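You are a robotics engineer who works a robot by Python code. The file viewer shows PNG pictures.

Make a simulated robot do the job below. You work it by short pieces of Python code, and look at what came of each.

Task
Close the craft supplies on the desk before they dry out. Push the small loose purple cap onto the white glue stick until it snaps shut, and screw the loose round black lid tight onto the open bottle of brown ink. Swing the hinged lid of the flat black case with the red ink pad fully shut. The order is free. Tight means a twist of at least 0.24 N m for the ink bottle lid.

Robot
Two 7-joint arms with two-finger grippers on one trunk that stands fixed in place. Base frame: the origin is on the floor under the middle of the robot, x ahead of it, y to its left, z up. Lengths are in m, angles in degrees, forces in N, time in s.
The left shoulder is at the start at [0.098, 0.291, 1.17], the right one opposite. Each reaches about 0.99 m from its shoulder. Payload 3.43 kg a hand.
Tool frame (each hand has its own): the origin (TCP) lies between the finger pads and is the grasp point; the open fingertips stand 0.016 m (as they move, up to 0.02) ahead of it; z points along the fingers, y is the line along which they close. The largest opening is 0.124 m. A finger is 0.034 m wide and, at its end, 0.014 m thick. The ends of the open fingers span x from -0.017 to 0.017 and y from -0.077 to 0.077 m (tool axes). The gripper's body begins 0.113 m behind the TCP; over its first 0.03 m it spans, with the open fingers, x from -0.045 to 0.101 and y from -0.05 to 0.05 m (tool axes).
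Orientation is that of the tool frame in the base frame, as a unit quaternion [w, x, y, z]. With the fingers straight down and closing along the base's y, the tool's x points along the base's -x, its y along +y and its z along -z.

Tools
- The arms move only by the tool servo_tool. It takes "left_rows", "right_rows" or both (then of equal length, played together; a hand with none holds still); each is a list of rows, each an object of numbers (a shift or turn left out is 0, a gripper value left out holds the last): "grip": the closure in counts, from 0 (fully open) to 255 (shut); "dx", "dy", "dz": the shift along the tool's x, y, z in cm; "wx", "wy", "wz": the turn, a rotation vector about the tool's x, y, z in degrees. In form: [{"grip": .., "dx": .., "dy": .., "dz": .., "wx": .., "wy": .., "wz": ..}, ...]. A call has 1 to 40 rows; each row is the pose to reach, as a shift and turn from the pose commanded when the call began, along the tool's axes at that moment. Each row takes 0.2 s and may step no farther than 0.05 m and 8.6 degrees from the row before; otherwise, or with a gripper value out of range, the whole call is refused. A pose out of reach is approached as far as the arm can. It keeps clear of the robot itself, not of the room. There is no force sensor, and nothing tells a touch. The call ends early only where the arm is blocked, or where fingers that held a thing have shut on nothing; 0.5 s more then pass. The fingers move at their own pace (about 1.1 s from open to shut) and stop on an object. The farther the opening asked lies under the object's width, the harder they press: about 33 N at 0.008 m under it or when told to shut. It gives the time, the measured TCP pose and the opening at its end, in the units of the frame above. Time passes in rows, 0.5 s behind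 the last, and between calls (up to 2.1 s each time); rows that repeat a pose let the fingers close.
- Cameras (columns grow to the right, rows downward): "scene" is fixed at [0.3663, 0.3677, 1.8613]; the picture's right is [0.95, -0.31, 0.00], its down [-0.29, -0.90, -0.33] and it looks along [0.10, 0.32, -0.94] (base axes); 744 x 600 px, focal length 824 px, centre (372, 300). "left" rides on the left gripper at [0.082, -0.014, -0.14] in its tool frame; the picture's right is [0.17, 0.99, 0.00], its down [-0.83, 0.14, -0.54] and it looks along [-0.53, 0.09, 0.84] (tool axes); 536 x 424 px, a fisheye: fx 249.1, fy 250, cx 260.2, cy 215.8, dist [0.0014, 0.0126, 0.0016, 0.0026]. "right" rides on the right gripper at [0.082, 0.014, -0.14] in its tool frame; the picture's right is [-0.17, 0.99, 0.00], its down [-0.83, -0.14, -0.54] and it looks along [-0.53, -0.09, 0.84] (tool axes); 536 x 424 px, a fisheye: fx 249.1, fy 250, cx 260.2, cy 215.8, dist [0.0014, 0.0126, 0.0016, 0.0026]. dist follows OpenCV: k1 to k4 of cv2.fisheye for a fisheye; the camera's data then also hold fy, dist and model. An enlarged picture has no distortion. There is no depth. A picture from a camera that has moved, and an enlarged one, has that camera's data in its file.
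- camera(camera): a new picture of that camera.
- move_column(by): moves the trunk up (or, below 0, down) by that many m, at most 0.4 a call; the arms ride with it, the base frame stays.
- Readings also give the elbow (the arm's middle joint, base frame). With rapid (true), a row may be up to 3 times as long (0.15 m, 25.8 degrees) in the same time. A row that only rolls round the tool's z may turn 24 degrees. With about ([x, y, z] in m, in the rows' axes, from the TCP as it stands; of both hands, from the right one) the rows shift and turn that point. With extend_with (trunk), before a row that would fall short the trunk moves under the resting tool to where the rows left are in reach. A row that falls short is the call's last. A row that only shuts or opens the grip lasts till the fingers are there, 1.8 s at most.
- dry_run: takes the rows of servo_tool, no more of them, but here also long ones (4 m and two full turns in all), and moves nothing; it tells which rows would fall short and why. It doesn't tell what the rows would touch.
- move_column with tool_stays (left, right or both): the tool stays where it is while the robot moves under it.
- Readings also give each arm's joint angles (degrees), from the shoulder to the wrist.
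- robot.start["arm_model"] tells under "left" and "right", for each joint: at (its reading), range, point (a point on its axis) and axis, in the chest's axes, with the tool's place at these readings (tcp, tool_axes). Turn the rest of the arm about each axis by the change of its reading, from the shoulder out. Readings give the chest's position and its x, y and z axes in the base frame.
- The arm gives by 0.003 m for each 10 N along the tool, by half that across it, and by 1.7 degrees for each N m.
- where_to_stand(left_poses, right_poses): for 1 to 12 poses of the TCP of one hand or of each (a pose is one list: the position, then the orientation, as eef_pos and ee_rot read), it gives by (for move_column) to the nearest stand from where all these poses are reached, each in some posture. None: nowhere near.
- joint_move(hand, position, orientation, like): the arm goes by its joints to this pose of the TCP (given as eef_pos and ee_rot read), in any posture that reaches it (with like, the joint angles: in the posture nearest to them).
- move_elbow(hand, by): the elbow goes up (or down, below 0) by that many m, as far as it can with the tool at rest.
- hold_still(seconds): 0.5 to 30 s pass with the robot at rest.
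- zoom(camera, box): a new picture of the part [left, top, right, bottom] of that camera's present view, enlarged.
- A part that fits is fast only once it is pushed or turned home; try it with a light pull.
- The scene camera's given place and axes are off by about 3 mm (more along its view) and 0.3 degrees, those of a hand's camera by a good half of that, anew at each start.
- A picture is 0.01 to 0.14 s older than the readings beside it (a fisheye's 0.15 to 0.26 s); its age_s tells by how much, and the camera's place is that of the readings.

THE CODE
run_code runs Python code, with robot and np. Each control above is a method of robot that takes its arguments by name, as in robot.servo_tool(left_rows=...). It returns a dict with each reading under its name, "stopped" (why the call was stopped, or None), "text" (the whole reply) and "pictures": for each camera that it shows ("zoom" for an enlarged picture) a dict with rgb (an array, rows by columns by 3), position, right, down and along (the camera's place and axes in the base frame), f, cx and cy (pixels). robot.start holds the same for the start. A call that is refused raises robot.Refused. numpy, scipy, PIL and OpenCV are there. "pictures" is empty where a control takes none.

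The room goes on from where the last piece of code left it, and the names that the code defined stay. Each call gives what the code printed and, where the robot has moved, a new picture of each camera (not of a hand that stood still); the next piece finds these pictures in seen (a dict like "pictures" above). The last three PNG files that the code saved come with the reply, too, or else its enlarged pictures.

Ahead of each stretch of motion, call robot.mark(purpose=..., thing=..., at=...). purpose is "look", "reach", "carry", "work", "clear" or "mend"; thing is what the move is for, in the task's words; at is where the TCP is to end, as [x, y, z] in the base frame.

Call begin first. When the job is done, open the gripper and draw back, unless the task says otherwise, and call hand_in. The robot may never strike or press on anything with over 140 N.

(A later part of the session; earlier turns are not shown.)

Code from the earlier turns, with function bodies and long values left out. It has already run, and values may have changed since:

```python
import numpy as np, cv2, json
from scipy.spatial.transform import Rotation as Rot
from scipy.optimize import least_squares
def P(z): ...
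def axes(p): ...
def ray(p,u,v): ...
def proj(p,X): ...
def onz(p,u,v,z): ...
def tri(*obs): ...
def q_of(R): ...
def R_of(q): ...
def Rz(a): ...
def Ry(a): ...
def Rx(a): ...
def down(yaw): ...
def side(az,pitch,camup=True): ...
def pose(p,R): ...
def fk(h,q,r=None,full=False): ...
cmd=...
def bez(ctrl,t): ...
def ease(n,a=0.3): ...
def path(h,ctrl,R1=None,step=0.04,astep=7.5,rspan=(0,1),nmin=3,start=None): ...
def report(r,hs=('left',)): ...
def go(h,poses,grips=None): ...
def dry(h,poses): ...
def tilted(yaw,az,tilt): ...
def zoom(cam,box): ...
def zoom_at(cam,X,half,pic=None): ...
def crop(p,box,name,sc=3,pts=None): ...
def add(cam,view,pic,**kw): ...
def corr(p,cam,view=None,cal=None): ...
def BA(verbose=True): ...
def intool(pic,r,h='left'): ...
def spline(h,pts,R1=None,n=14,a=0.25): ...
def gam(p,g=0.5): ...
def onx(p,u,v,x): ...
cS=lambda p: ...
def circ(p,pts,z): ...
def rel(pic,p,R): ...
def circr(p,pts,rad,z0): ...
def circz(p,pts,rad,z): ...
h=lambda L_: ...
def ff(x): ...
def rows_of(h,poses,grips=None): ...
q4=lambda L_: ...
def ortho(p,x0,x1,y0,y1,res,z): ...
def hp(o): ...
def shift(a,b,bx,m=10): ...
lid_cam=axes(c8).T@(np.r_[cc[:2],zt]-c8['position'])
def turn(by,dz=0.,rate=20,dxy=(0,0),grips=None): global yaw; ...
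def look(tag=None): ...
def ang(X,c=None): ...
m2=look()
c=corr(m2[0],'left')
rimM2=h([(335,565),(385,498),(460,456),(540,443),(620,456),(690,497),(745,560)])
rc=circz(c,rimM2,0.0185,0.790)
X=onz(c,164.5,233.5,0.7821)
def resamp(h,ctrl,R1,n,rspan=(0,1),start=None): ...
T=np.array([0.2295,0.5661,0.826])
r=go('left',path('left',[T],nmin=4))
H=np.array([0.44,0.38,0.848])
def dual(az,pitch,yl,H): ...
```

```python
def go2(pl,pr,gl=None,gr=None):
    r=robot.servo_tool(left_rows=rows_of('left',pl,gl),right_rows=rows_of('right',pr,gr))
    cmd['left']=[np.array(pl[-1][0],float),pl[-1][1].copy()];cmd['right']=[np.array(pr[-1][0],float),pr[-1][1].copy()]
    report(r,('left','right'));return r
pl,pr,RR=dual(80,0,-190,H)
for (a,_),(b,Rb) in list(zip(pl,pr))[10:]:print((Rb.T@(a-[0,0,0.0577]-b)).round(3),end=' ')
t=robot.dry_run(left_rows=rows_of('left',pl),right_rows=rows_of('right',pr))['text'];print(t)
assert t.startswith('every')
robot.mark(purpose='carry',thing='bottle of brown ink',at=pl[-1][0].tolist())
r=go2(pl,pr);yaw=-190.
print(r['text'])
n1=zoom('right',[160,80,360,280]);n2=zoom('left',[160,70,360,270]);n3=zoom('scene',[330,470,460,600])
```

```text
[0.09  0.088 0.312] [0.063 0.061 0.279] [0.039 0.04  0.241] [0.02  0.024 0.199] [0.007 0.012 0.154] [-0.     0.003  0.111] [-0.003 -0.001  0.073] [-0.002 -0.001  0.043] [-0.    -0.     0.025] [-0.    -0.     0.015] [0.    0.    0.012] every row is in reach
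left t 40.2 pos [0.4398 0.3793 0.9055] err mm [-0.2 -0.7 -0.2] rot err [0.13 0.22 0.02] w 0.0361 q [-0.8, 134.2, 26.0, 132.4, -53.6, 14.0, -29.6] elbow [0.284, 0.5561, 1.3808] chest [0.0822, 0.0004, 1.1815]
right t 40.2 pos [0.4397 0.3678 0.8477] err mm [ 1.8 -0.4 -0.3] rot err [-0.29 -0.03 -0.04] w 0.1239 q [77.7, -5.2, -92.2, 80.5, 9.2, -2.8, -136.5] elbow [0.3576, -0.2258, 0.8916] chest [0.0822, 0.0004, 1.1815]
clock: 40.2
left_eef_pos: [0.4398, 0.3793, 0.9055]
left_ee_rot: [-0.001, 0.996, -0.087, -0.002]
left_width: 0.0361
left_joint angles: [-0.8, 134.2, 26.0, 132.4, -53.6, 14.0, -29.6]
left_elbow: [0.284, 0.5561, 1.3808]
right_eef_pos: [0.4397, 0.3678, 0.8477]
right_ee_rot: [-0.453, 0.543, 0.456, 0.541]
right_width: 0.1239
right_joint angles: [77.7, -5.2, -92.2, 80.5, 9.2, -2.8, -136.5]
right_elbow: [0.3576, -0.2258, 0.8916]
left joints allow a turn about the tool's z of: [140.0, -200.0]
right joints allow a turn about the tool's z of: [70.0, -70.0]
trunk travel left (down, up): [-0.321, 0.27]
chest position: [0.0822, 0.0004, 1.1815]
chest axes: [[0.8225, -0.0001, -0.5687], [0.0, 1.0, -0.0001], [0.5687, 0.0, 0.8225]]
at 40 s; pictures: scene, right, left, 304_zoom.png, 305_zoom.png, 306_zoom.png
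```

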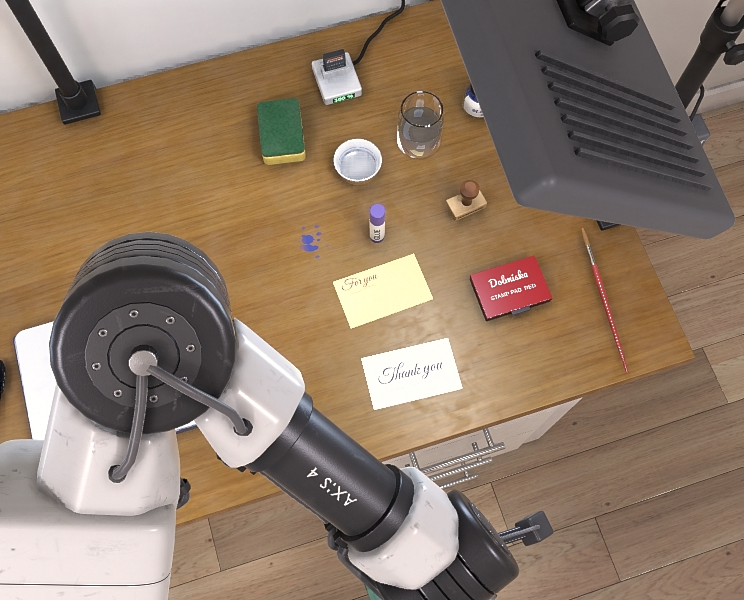

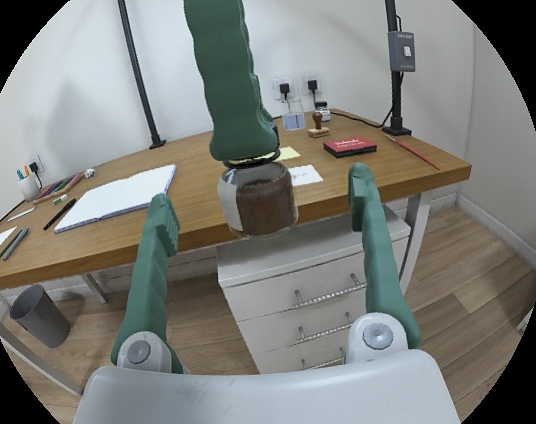

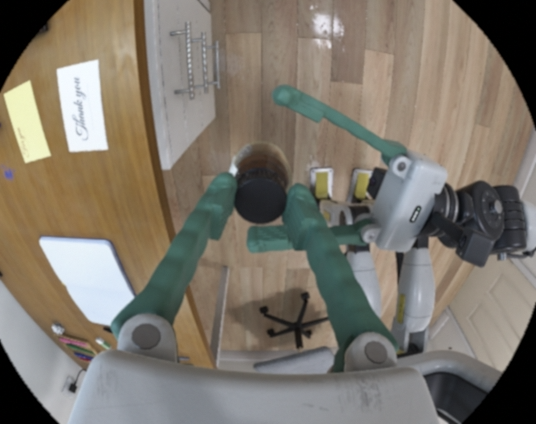

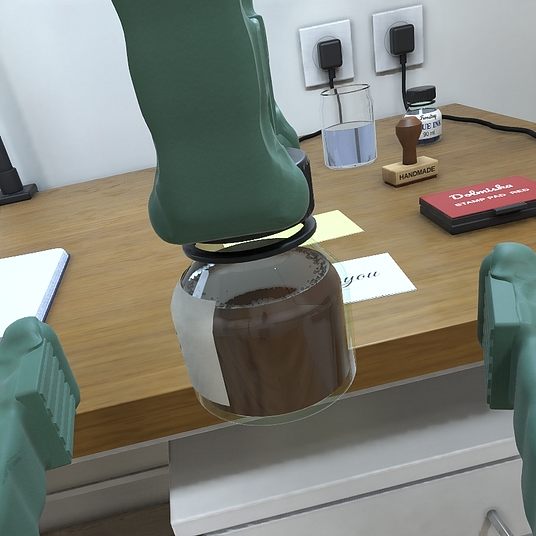

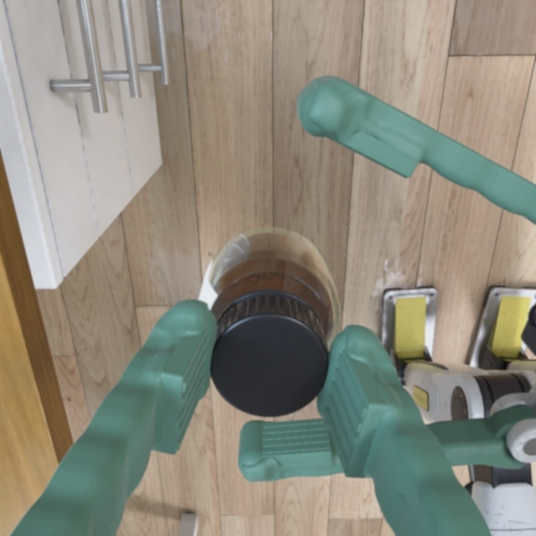

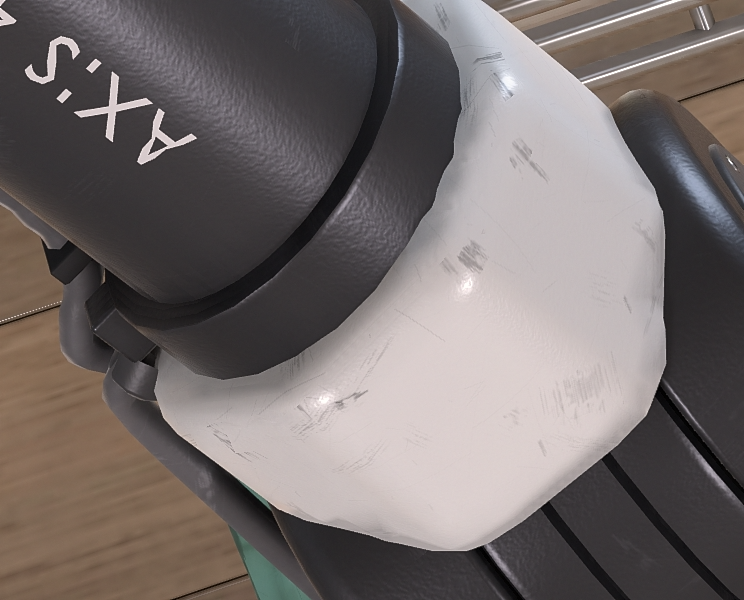

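```python
n4=zoom('right',[130,70,400,340]);n5=zoom('right',[205,135,315,245]);n6=zoom('left',[205,125,315,235])
crop(n4,[0,100,536,400],'a.png',2.5);crop(n5,[0,0,536,536],'b.png',2);crop(n6,[0,0,536,536],'c.png',2)
```

```text
at 40 s; pictures: a.png, b.png, c.png
```

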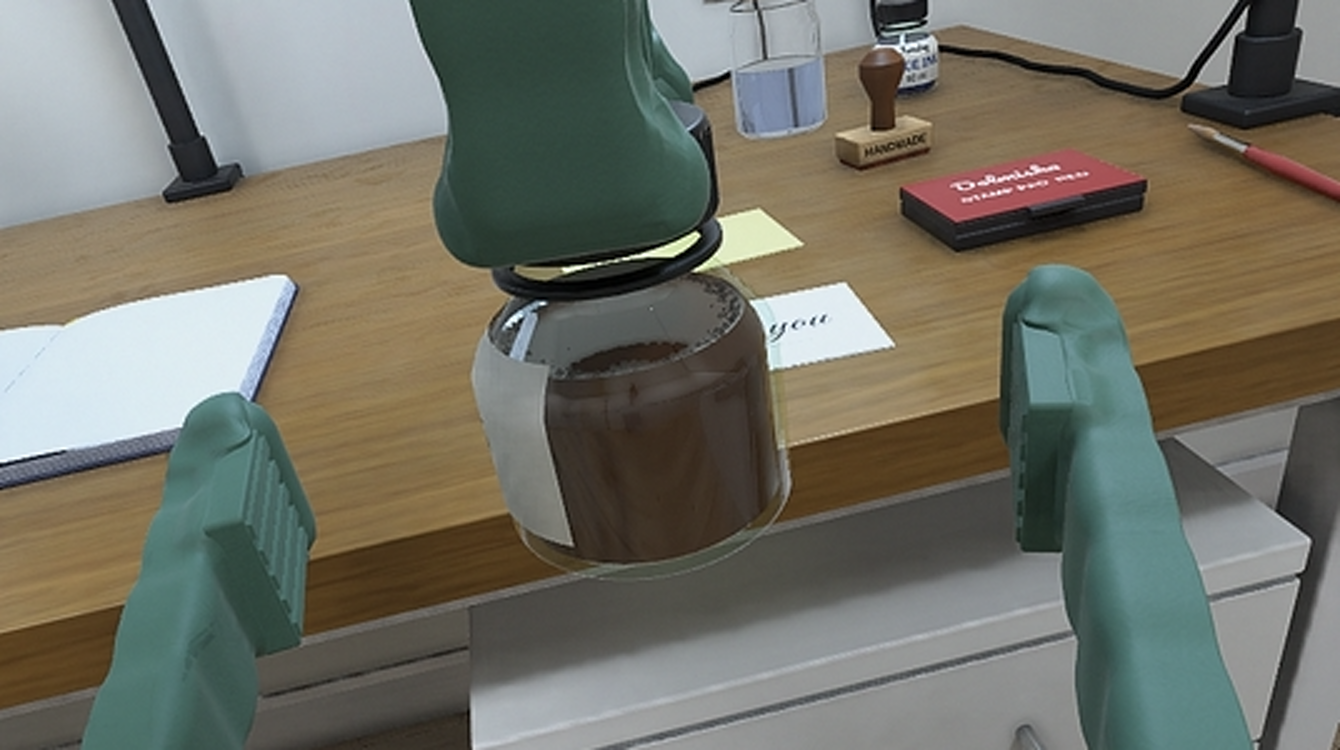

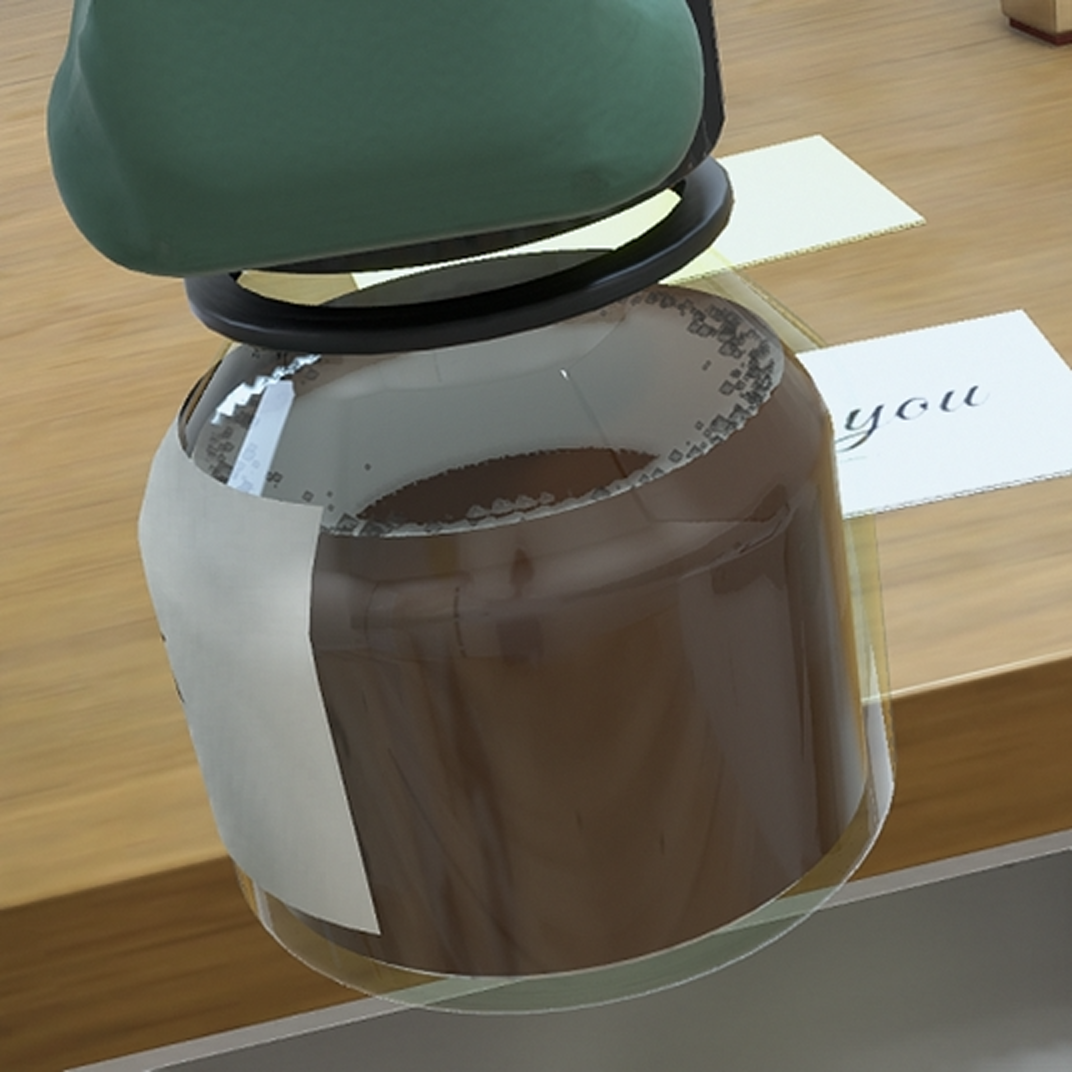

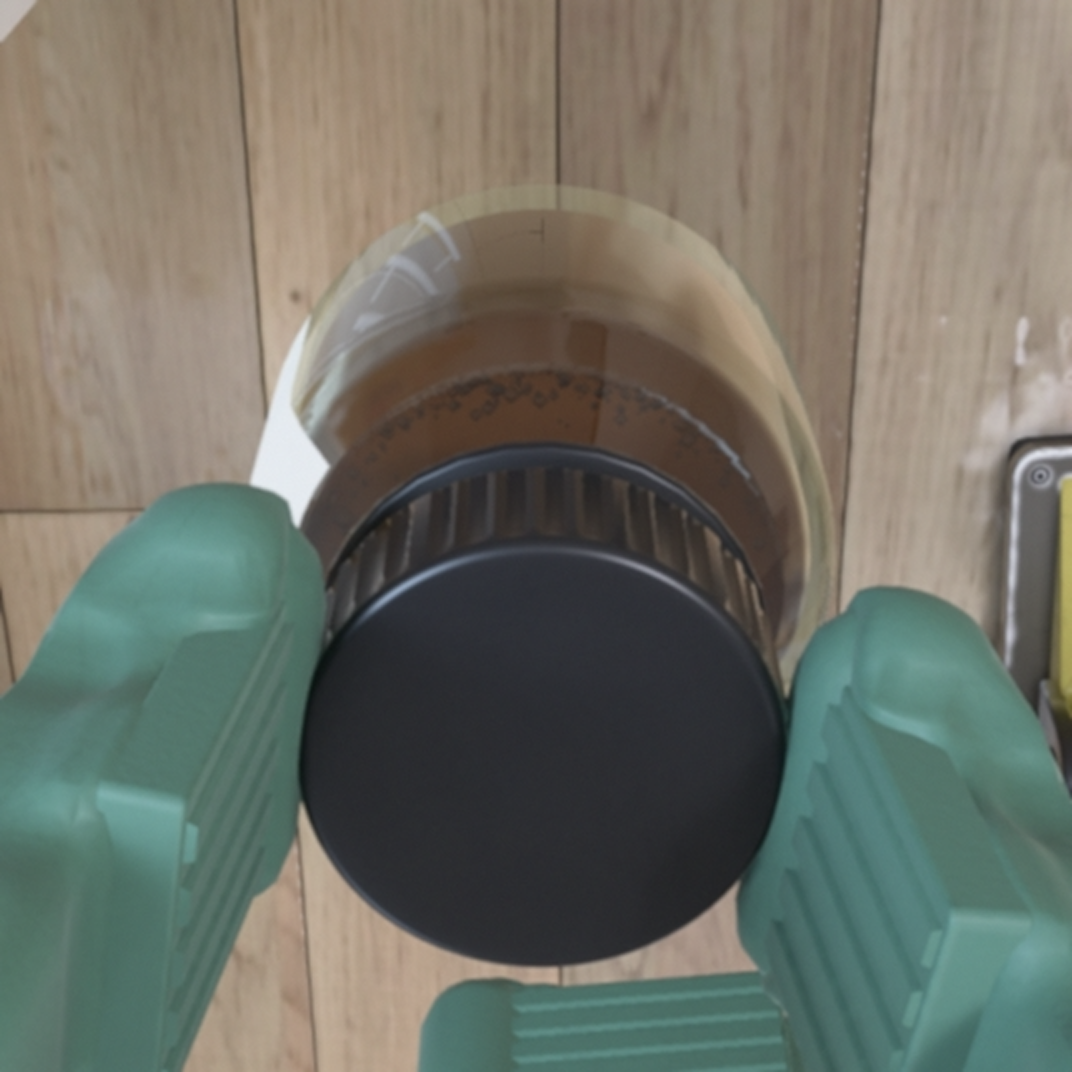

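```python
def incmd(pic,hh):
    pic=dict(pic);p,R=cmd[hh]
    pic['position']=R.T@(pic['position']-p)
    for k in('right','down','along'):pic[k]=R.T@pic[k]
    return pic
c4=incmd(corr(n4,'right'),'right');c5=incmd(corr(n5,'right'),'right')
pp=[(u/2.5,100+v/2.5) for u,v in [(243,520),(300,644),(1029,404),(1024,551)]]
def ff(x):
    X=[[x[4]+x[0],x[3]-x[1],x[2]],[x[4]-x[0],x[3]-x[1],x[2]],[x[4]+x[0],x[3]+x[1],x[2]],[x[4]-x[0],x[3]+x[1],x[2]]]
    return np.r_[(proj(c4,X)-pp).ravel(),x[4]*1e4]
so=least_squares(ff,[.012,.06,-.02,0,0]);print(so.x,so.fun.round(1))
def tang(c,pts):
    def f(x):
        o=[]
        for u,v in pts:
            p,d=ray(c,u,v);d=d[1:]/np.linalg.norm(d[1:]);w=np.array([x[0],0.012])-p[1:]
            o.append(abs(w[0]*d[1]-w[1]*d[0])-x[1])
        return o
    so=least_squares(f,[0,0.02],x_scale=1e-3);return so.x,np.abs(so.fun).max()
print('body',tang(c5,h([(141,540),(175,690),(210,820),(876,520),(890,700)])))
print('ring',tang(c5,h([(186,290),(733,195)])))
p,d=ray(c5,255,507);print('base near edge',p+d*((0.012-0.025)-p[2])/d[2])
c6=incmd(corr(n6,'left'),'right');print('lid by left cam',c6['position']+axes(c6)@lid_cam)
```

```text
[ 0.0123  0.0562 -0.0216  0.0007 -0.    ] [-0.5 -0.5  0.5  0.1  0.6  0.7 -0.6 -0.3 -0. ]
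body (array([0.0007, 0.026 ]), np.float64(0.0005128150615170586))
ring (array([0.0012, 0.0185]), np.float64(7.8909101475233e-14))
base near edge [-0.0147 -0.0032 -0.013 ]
lid by left cam [0.0369 0.0001 0.0146]
at 40 s; pictures: none, as the robot has not moved
```

```python
T=cmd['right'][0]+RR[:,2]*0.014
robot.mark(purpose='reach',thing='bottle of brown ink',at=T.tolist())
ps=path('right',[T],nmin=3)
r=go('right',ps+[ps[-1]],[40,80,120,255]);report(r,('left',));rA=r
def look2():
    a=zoom('left',[205,125,315,235]);b=zoom('right',[195,115,335,255]);c=robot.camera(camera='left')['pictures']['left'];d=robot.camera(camera='right')['pictures']['right']
    e=zoom('left',[20,20,220,170]);f=zoom('right',[275,70,415,170])
    crop(a,[0,0,536,536],'c.png',2);crop(b,[0,0,536,536],'b.png',2);return a,b,c,d,e,f
pA=look2()
```

```text
right t 42.2 pos [0.4409 0.3821 0.8464] err mm [ 0.6  0.1 -1.6] rot err [-0.23  0.02  0.13] w 0.0465 q [77.8, -7.5, -92.0, 77.5, 9.0, -2.0, -136.3] elbow [0.3565, -0.2095, 0.8949] chest [0.0822, 0.0004, 1.1815]
left t 42.2 pos [0.4398 0.3793 0.9055] err mm [-0.2 -0.7 -0.2] rot err [0.13 0.22 0.02] w 0.0361 q [-0.8, 134.2, 26.0, 132.4, -53.6, 14.0, -29.6] elbow [0.284, 0.5561, 1.3808] chest [0.0822, 0.0004, 1.1815]
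at 42 s; pictures: scene, right, c.png, b.png
```

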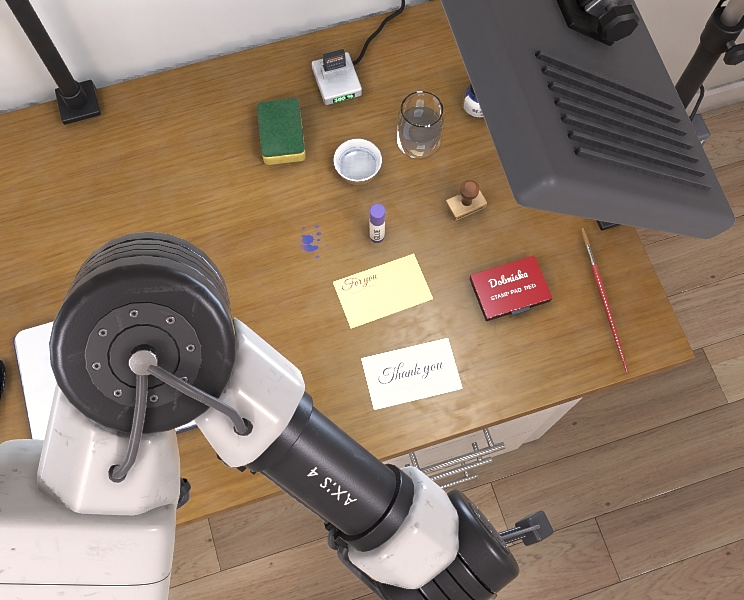

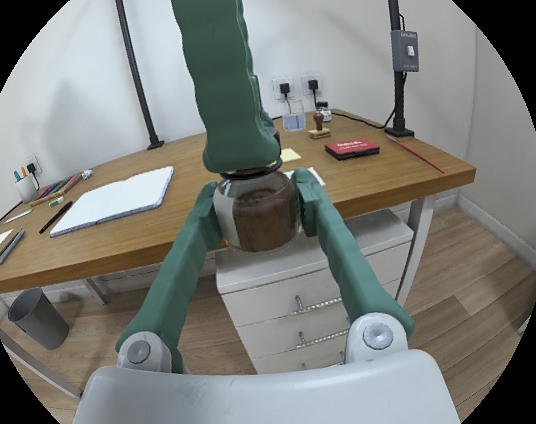

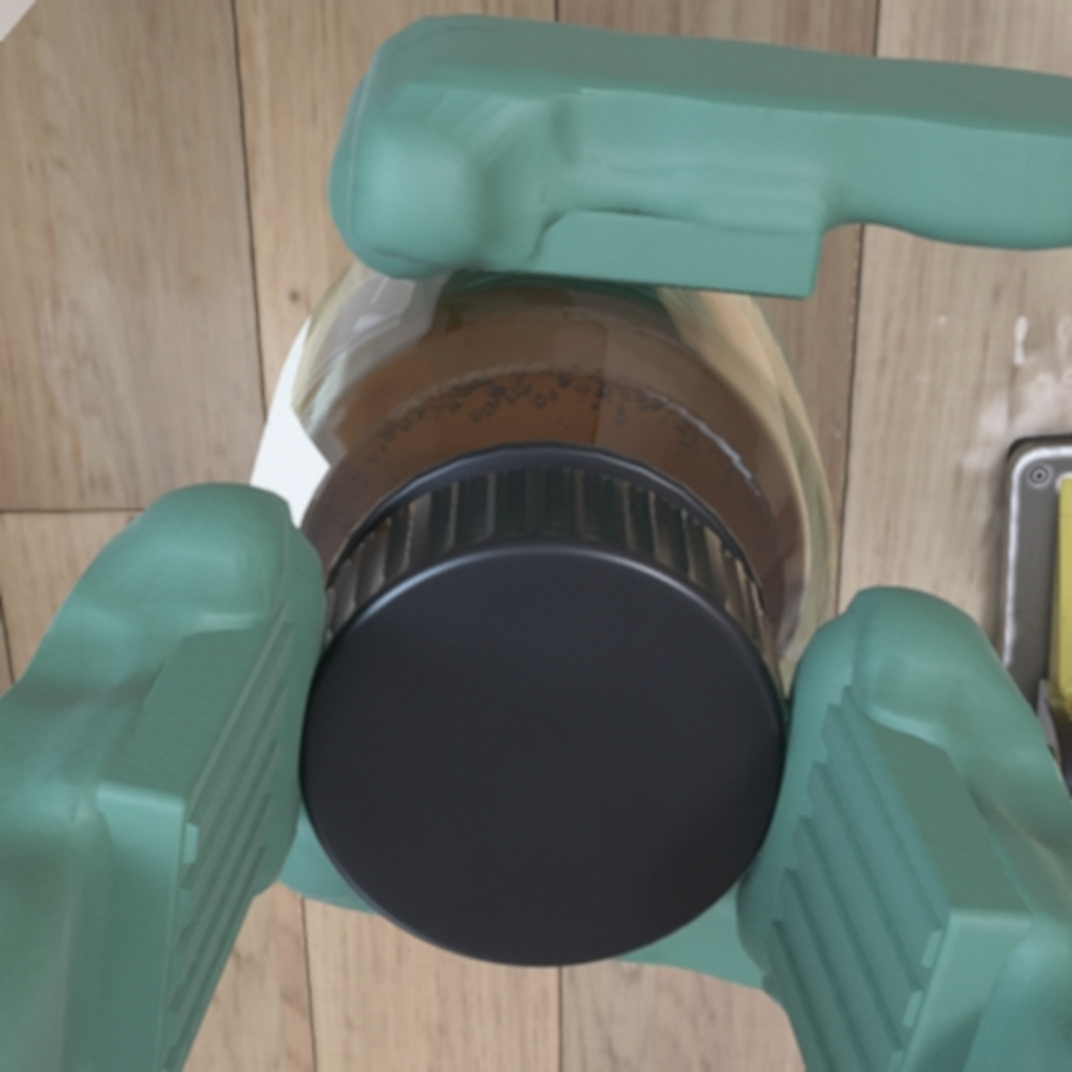

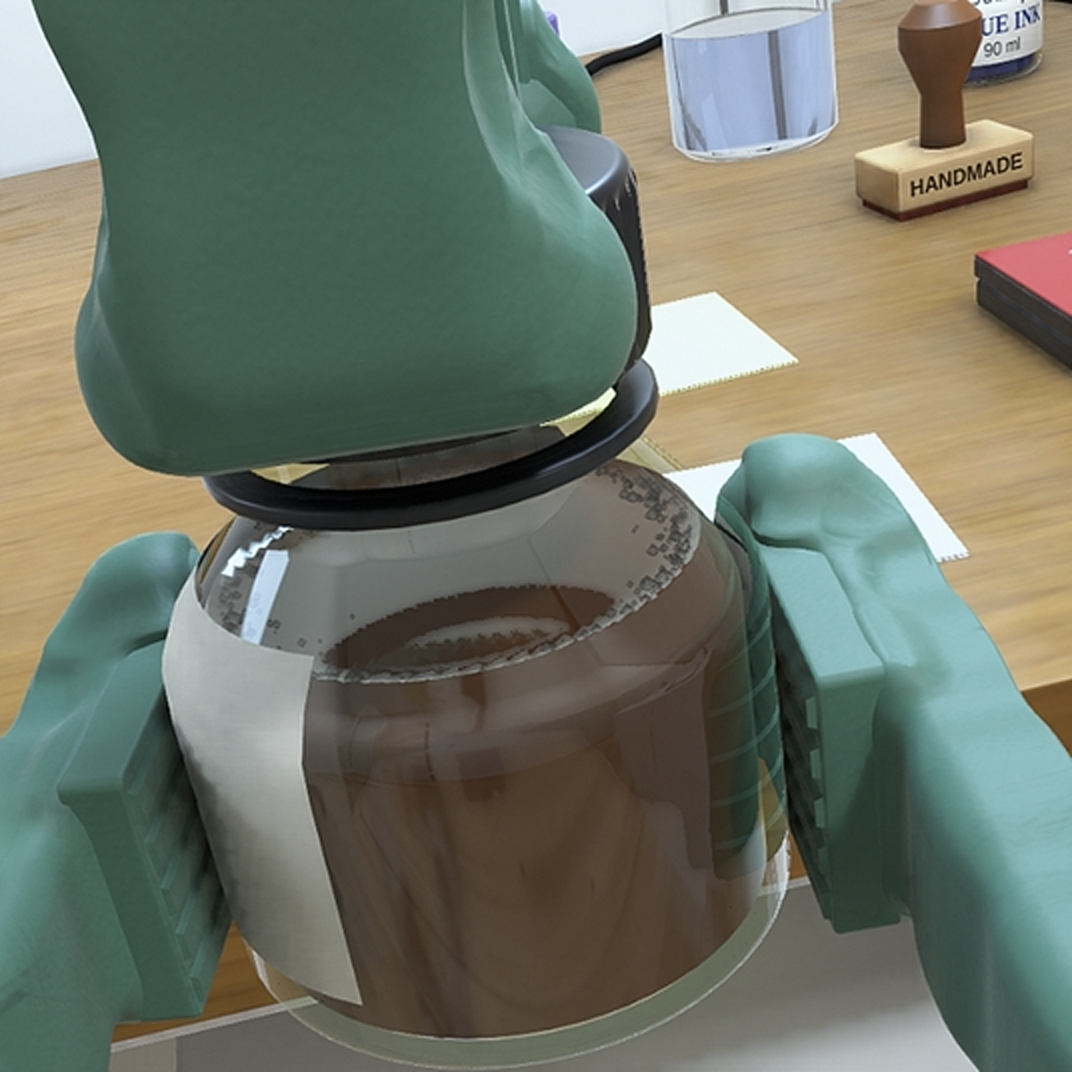

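```python
robot.mark(purpose='work',thing='round black lid',at=cmd['left'][0].tolist())
r=turn(25,0,rate=7);report(r,('right',))
pB=look2()
def give(p0,p1):
    out={}
    for nm,i in (('left',2),('right',3)):
        out[nm]=Rot.from_matrix(axes(p1[i])@axes(p0[i]).T).as_rotvec(degrees=True).round(2)
    g0=cv2.cvtColor(p0[5]['rgb'],cv2.COLOR_RGB2GRAY);g1=cv2.cvtColor(p1[5]['rgb'],cv2.COLOR_RGB2GRAY)
    sift=cv2.SIFT_create();k0,d0=sift.detectAndCompute(g0,None);k1,d1=sift.detectAndCompute(g1,None)
    ms=[a for a,b in cv2.BFMatcher().knnMatch(d0,d1,k=2) if a.distance<0.6*b.distance]
    da=[]
    for m in ms:
        a=ray(p0[5],*k0[m.queryIdx].pt)[1];b=ray(p0[5],*k1[m.trainIdx].pt)[1]
        da.append(np.degrees(np.arctan2(a[1],a[0])-np.arctan2(b[1],b[0])))
    out['right yaw by picture']=(round(float(np.median(da)),2),len(da))
    return out
print(give(pA,pB))
```

```text
left t 43.5 pos [0.4403 0.3793 0.9061] err mm [ 0.3 -0.7  0.4] rot err [-0.29  0.21  0.45] w 0.0361 q [-0.3, 134.4, 25.0, 132.4, -52.5, 14.3, -54.1] elbow [0.2806, 0.5558, 1.3802] chest [0.0822, 0.0003, 1.1815]
right t 43.5 pos [0.4415 0.3832 0.847 ] err mm [ 1.2  1.2 -1. ] rot err [-0.35 -0.08 -1.14] w 0.046 q [77.2, -7.7, -92.1, 77.7, 9.9, -3.2, -137.0] elbow [0.3528, -0.2057, 0.8935] chest [0.0822, 0.0003, 1.1815]
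{'left': array([ -0.58,   0.12, -24.43]), 'right': array([ 0.17, -0.02, -1.19]), 'right yaw by picture': (-1.05, 140)}
at 44 s; pictures: scene, right, left, c.png, b.png
```

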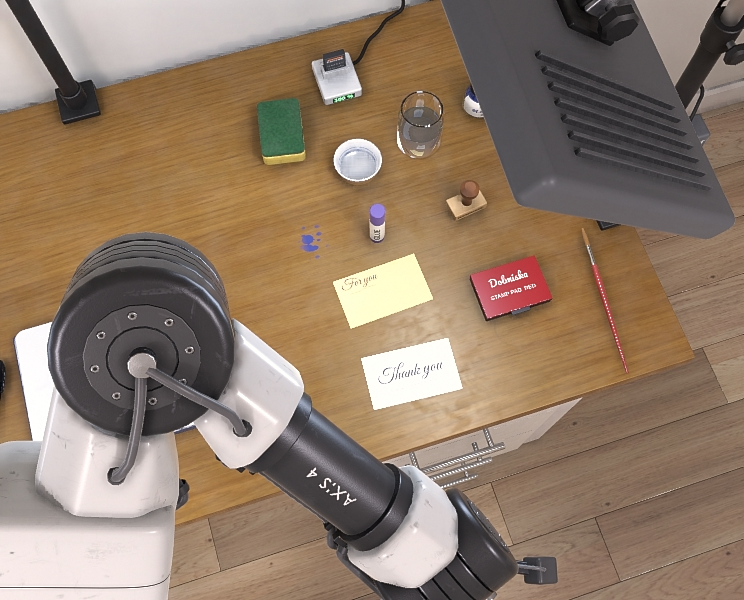

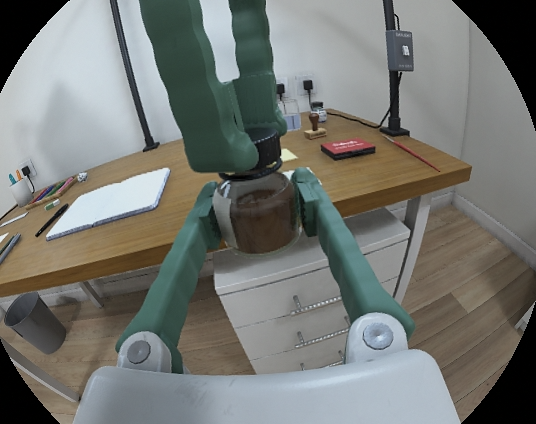

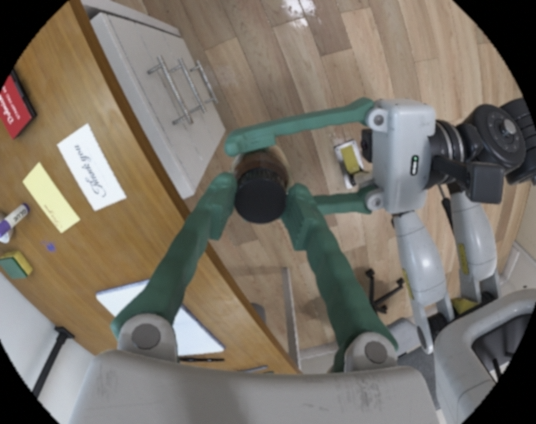

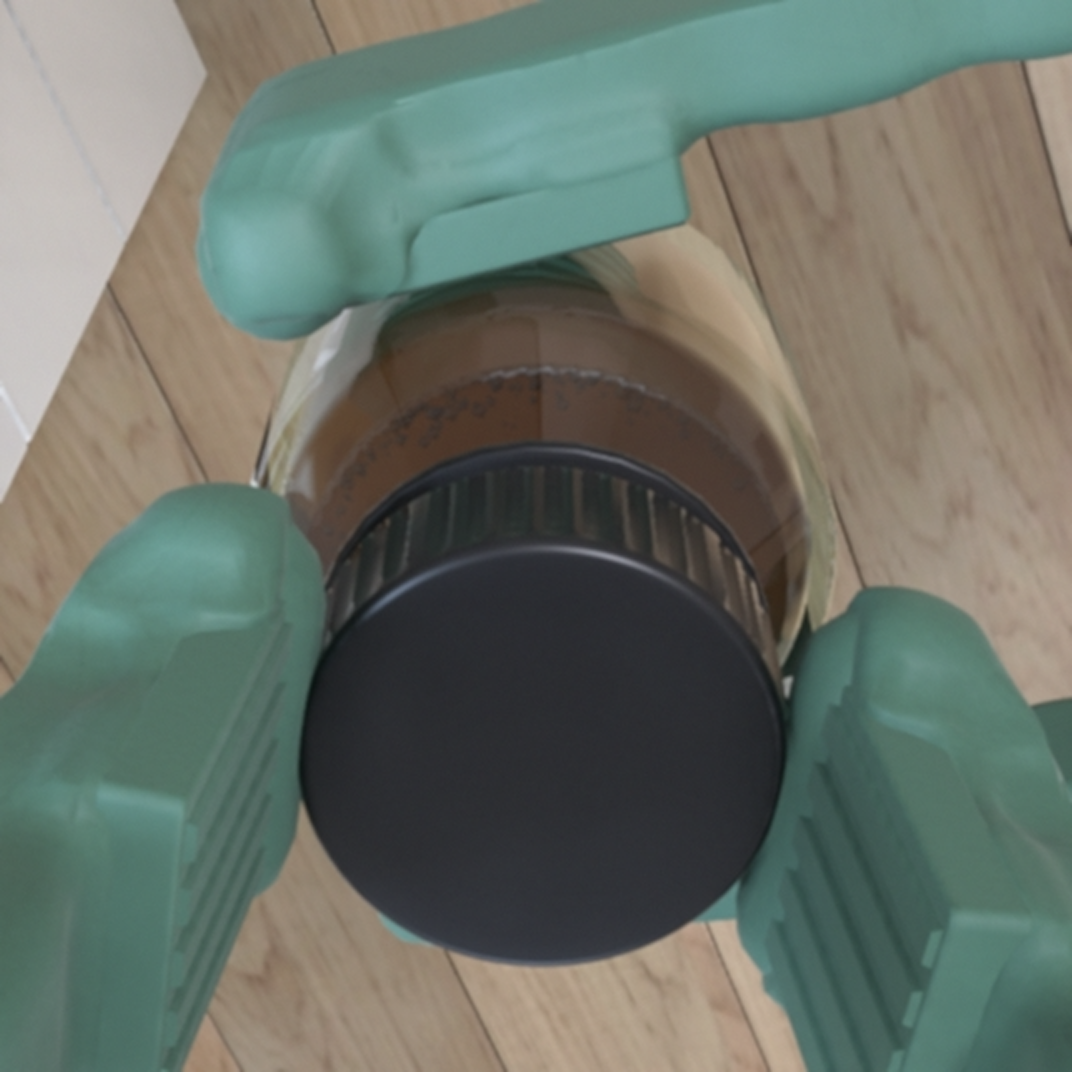

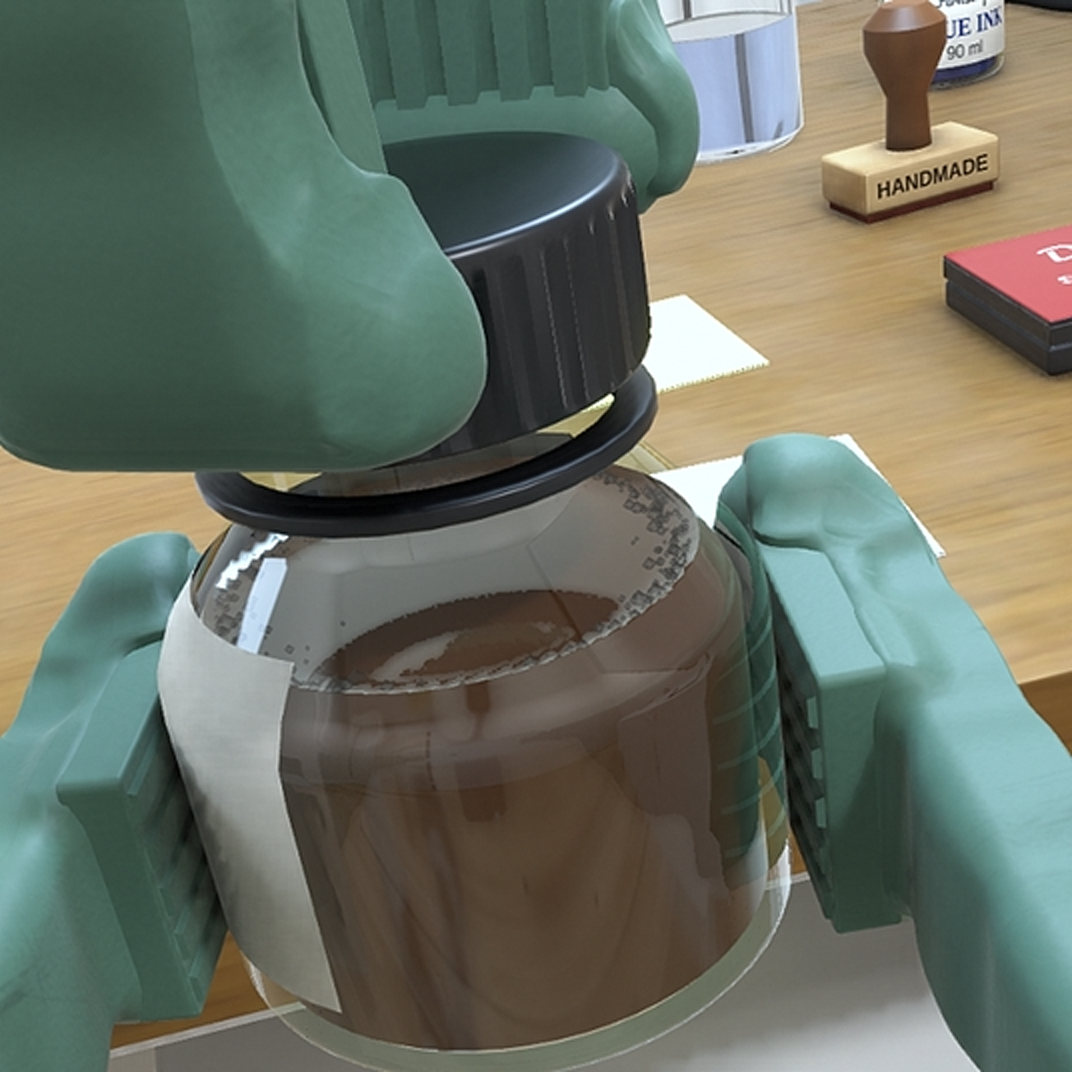

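```python
robot.mark(purpose='work',thing='round black lid',at=cmd['left'][0].tolist())
r=turn(10,0,rate=5);report(r,('right',))
pC=look2()
print(give(pA,pC))
```

```text
left t 44.4 pos [0.4404 0.379  0.9061] err mm [ 0.4 -1.   0.4] rot err [-0.38  0.28  0.69] w 0.0361 q [-0.2, 134.8, 24.7, 132.3, -52.1, 14.3, -63.9] elbow [0.2827, 0.555, 1.3837] chest [0.0822, 0.0002, 1.1815]
right t 44.4 pos [0.4417 0.3832 0.8473] err mm [ 1.4  1.2 -0.7] rot err [-0.23  0.02 -1.36] w 0.0451 q [77.1, -7.7, -92.0, 77.8, 10.1, -3.5, -137.1] elbow [0.3523, -0.2121, 0.8907] chest [0.0822, 0.0002, 1.1815]
{'left': array([ -0.5 ,   0.16, -34.2 ]), 'right': array([ 0.06,  0.13, -1.45]), 'right yaw by picture': (-0.98, 120)}
at 44 s; pictures: scene, right, left, c.png, b.png
```

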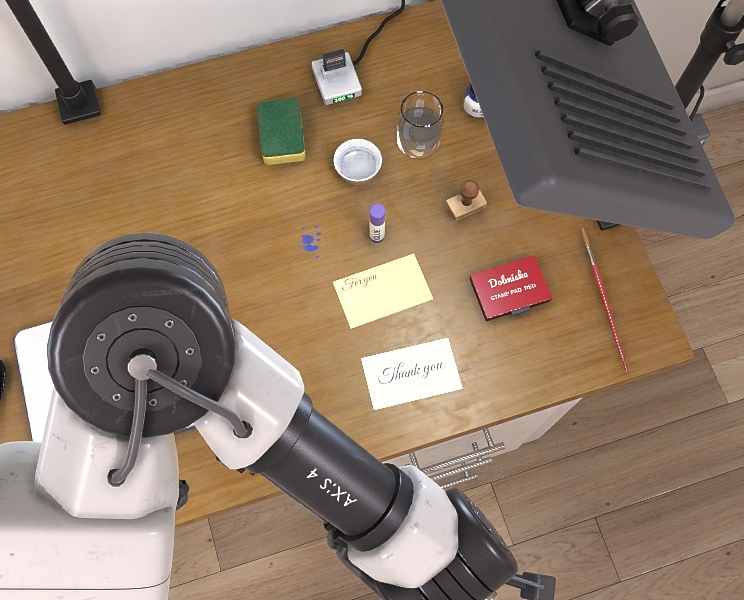

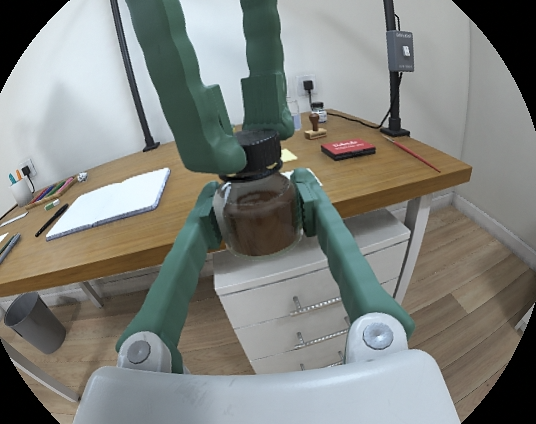

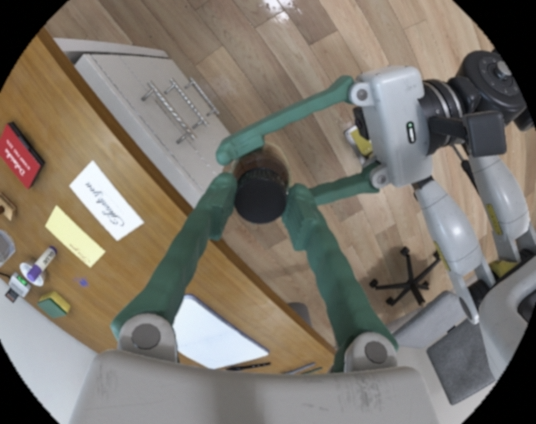

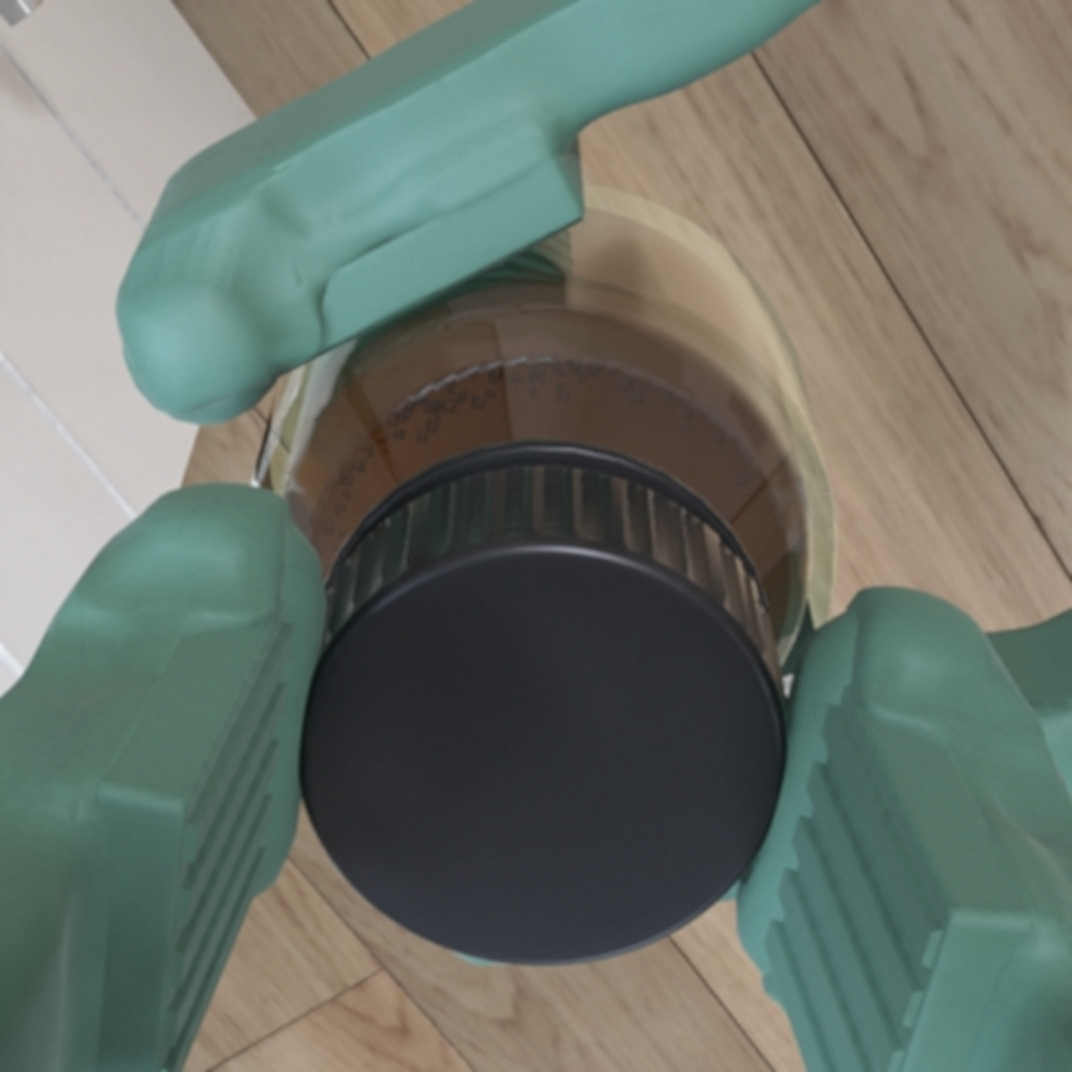

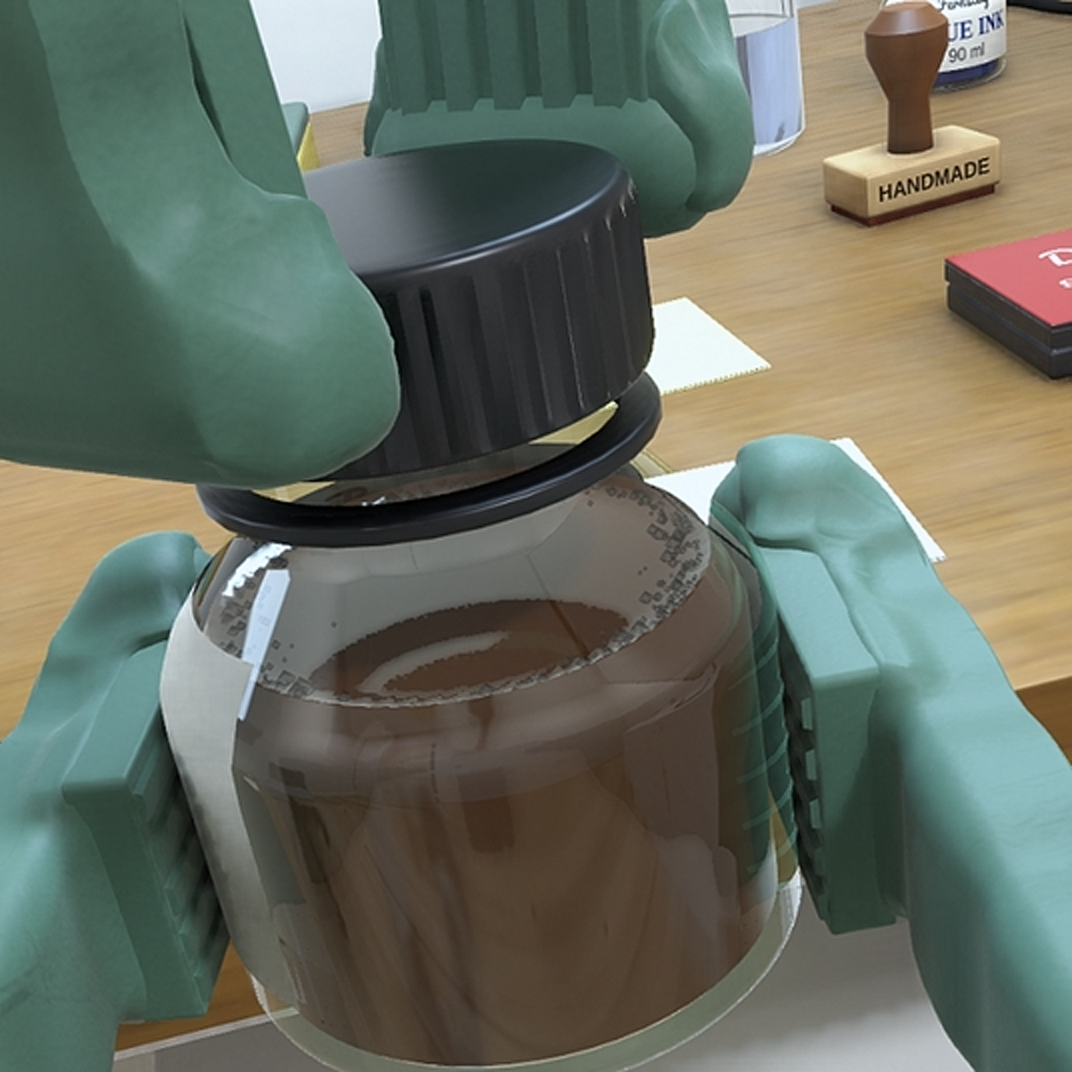

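```python
Tl=np.array([0.2298,0.5663,0.8162]);Tr=cmd['right'][0]-RR[:,2]*0.13
pl=path('left',[[0.465,0.54,0.906],[0.2298,0.5663,0.91],Tl+[0,0,0.004]],down(-223),step=0.035)
pl+=[(Tl+[0,0,0.0015],down(-223)),(Tl,down(-223))]
pr=resamp('right',[Tr],RR,8);pr+=[pr[-1]]*(len(pl)-8)
t=robot.dry_run(left_rows=rows_of('left',pl),right_rows=rows_of('right',pr))['text'];print(len(pl),t)
assert t.startswith('every')
robot.mark(purpose='clear',thing='bottle of brown ink',at=cmd['right'][0].tolist())
r=go('right',[tuple(cmd['right'])],[40]);report(r,('left',))
pD=look2();print(give(pA,pD),give(pC,pD))
assert r['left_width']>0.034 and r['right_width']>0.09
robot.mark(purpose='carry',thing='bottle of brown ink',at=Tl.tolist())
r=go2(pl,pr,None,[0]*len(pr));yaw=-223.
m4=look()
```

```text
15 every row is in reach
right t 45.3 pos [0.4409 0.3826 0.8473] err mm [ 0.6  0.6 -0.7] rot err [0.13 0.22 0.02] w 0.1045 q [77.4, -7.4, -92.0, 77.4, 9.5, -1.8, -136.4] elbow [0.3501, -0.2091, 0.8928] chest [0.0822, 0.0003, 1.1815]
left t 45.3 pos [0.4389 0.3793 0.9061] err mm [-1.1 -0.7  0.4] rot err [ 0.    0.   -0.28] w 0.0361 q [-0.1, 134.9, 24.6, 132.6, -52.2, 13.9, -64.8] elbow [0.2813, 0.5552, 1.3864] chest [0.0822, 0.0003, 1.1815]
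{'left': array([ -0.13,  -0.06, -35.23]), 'right': array([ 0.49,  0.32, -0.32]), 'right yaw by picture': (-0.23, 123)} {'left': array([ 0.29, -0.32, -1.03]), 'right': array([0.44, 0.19, 1.14]), 'right yaw by picture': (0.75, 130)}
left t 48.5 pos [0.2308 0.565  0.8172] err mm [ 1.  -1.3  1. ] rot err [ 0.    0.   -0.18] w 0.0361 q [56.3, 121.2, -61.4, 138.5, -44.9, -4.2, -108.6] elbow [0.0466, 0.6367, 1.3408] chest [0.082, 0.0003, 1.1811]
right t 48.5 pos [0.4196 0.2529 0.8475] err mm [ 1.8 -1.  -0.5] rot err [ 0.13  0.22 -0.21] w 0.124 q [77.1, 12.0, -94.5, 100.4, 12.1, -5.1, -138.4] elbow [0.3542, -0.3377, 0.8826] chest [0.082, 0.0003, 1.1811]
at 49 s; pictures: scene, right, left, c.png, b.png
```

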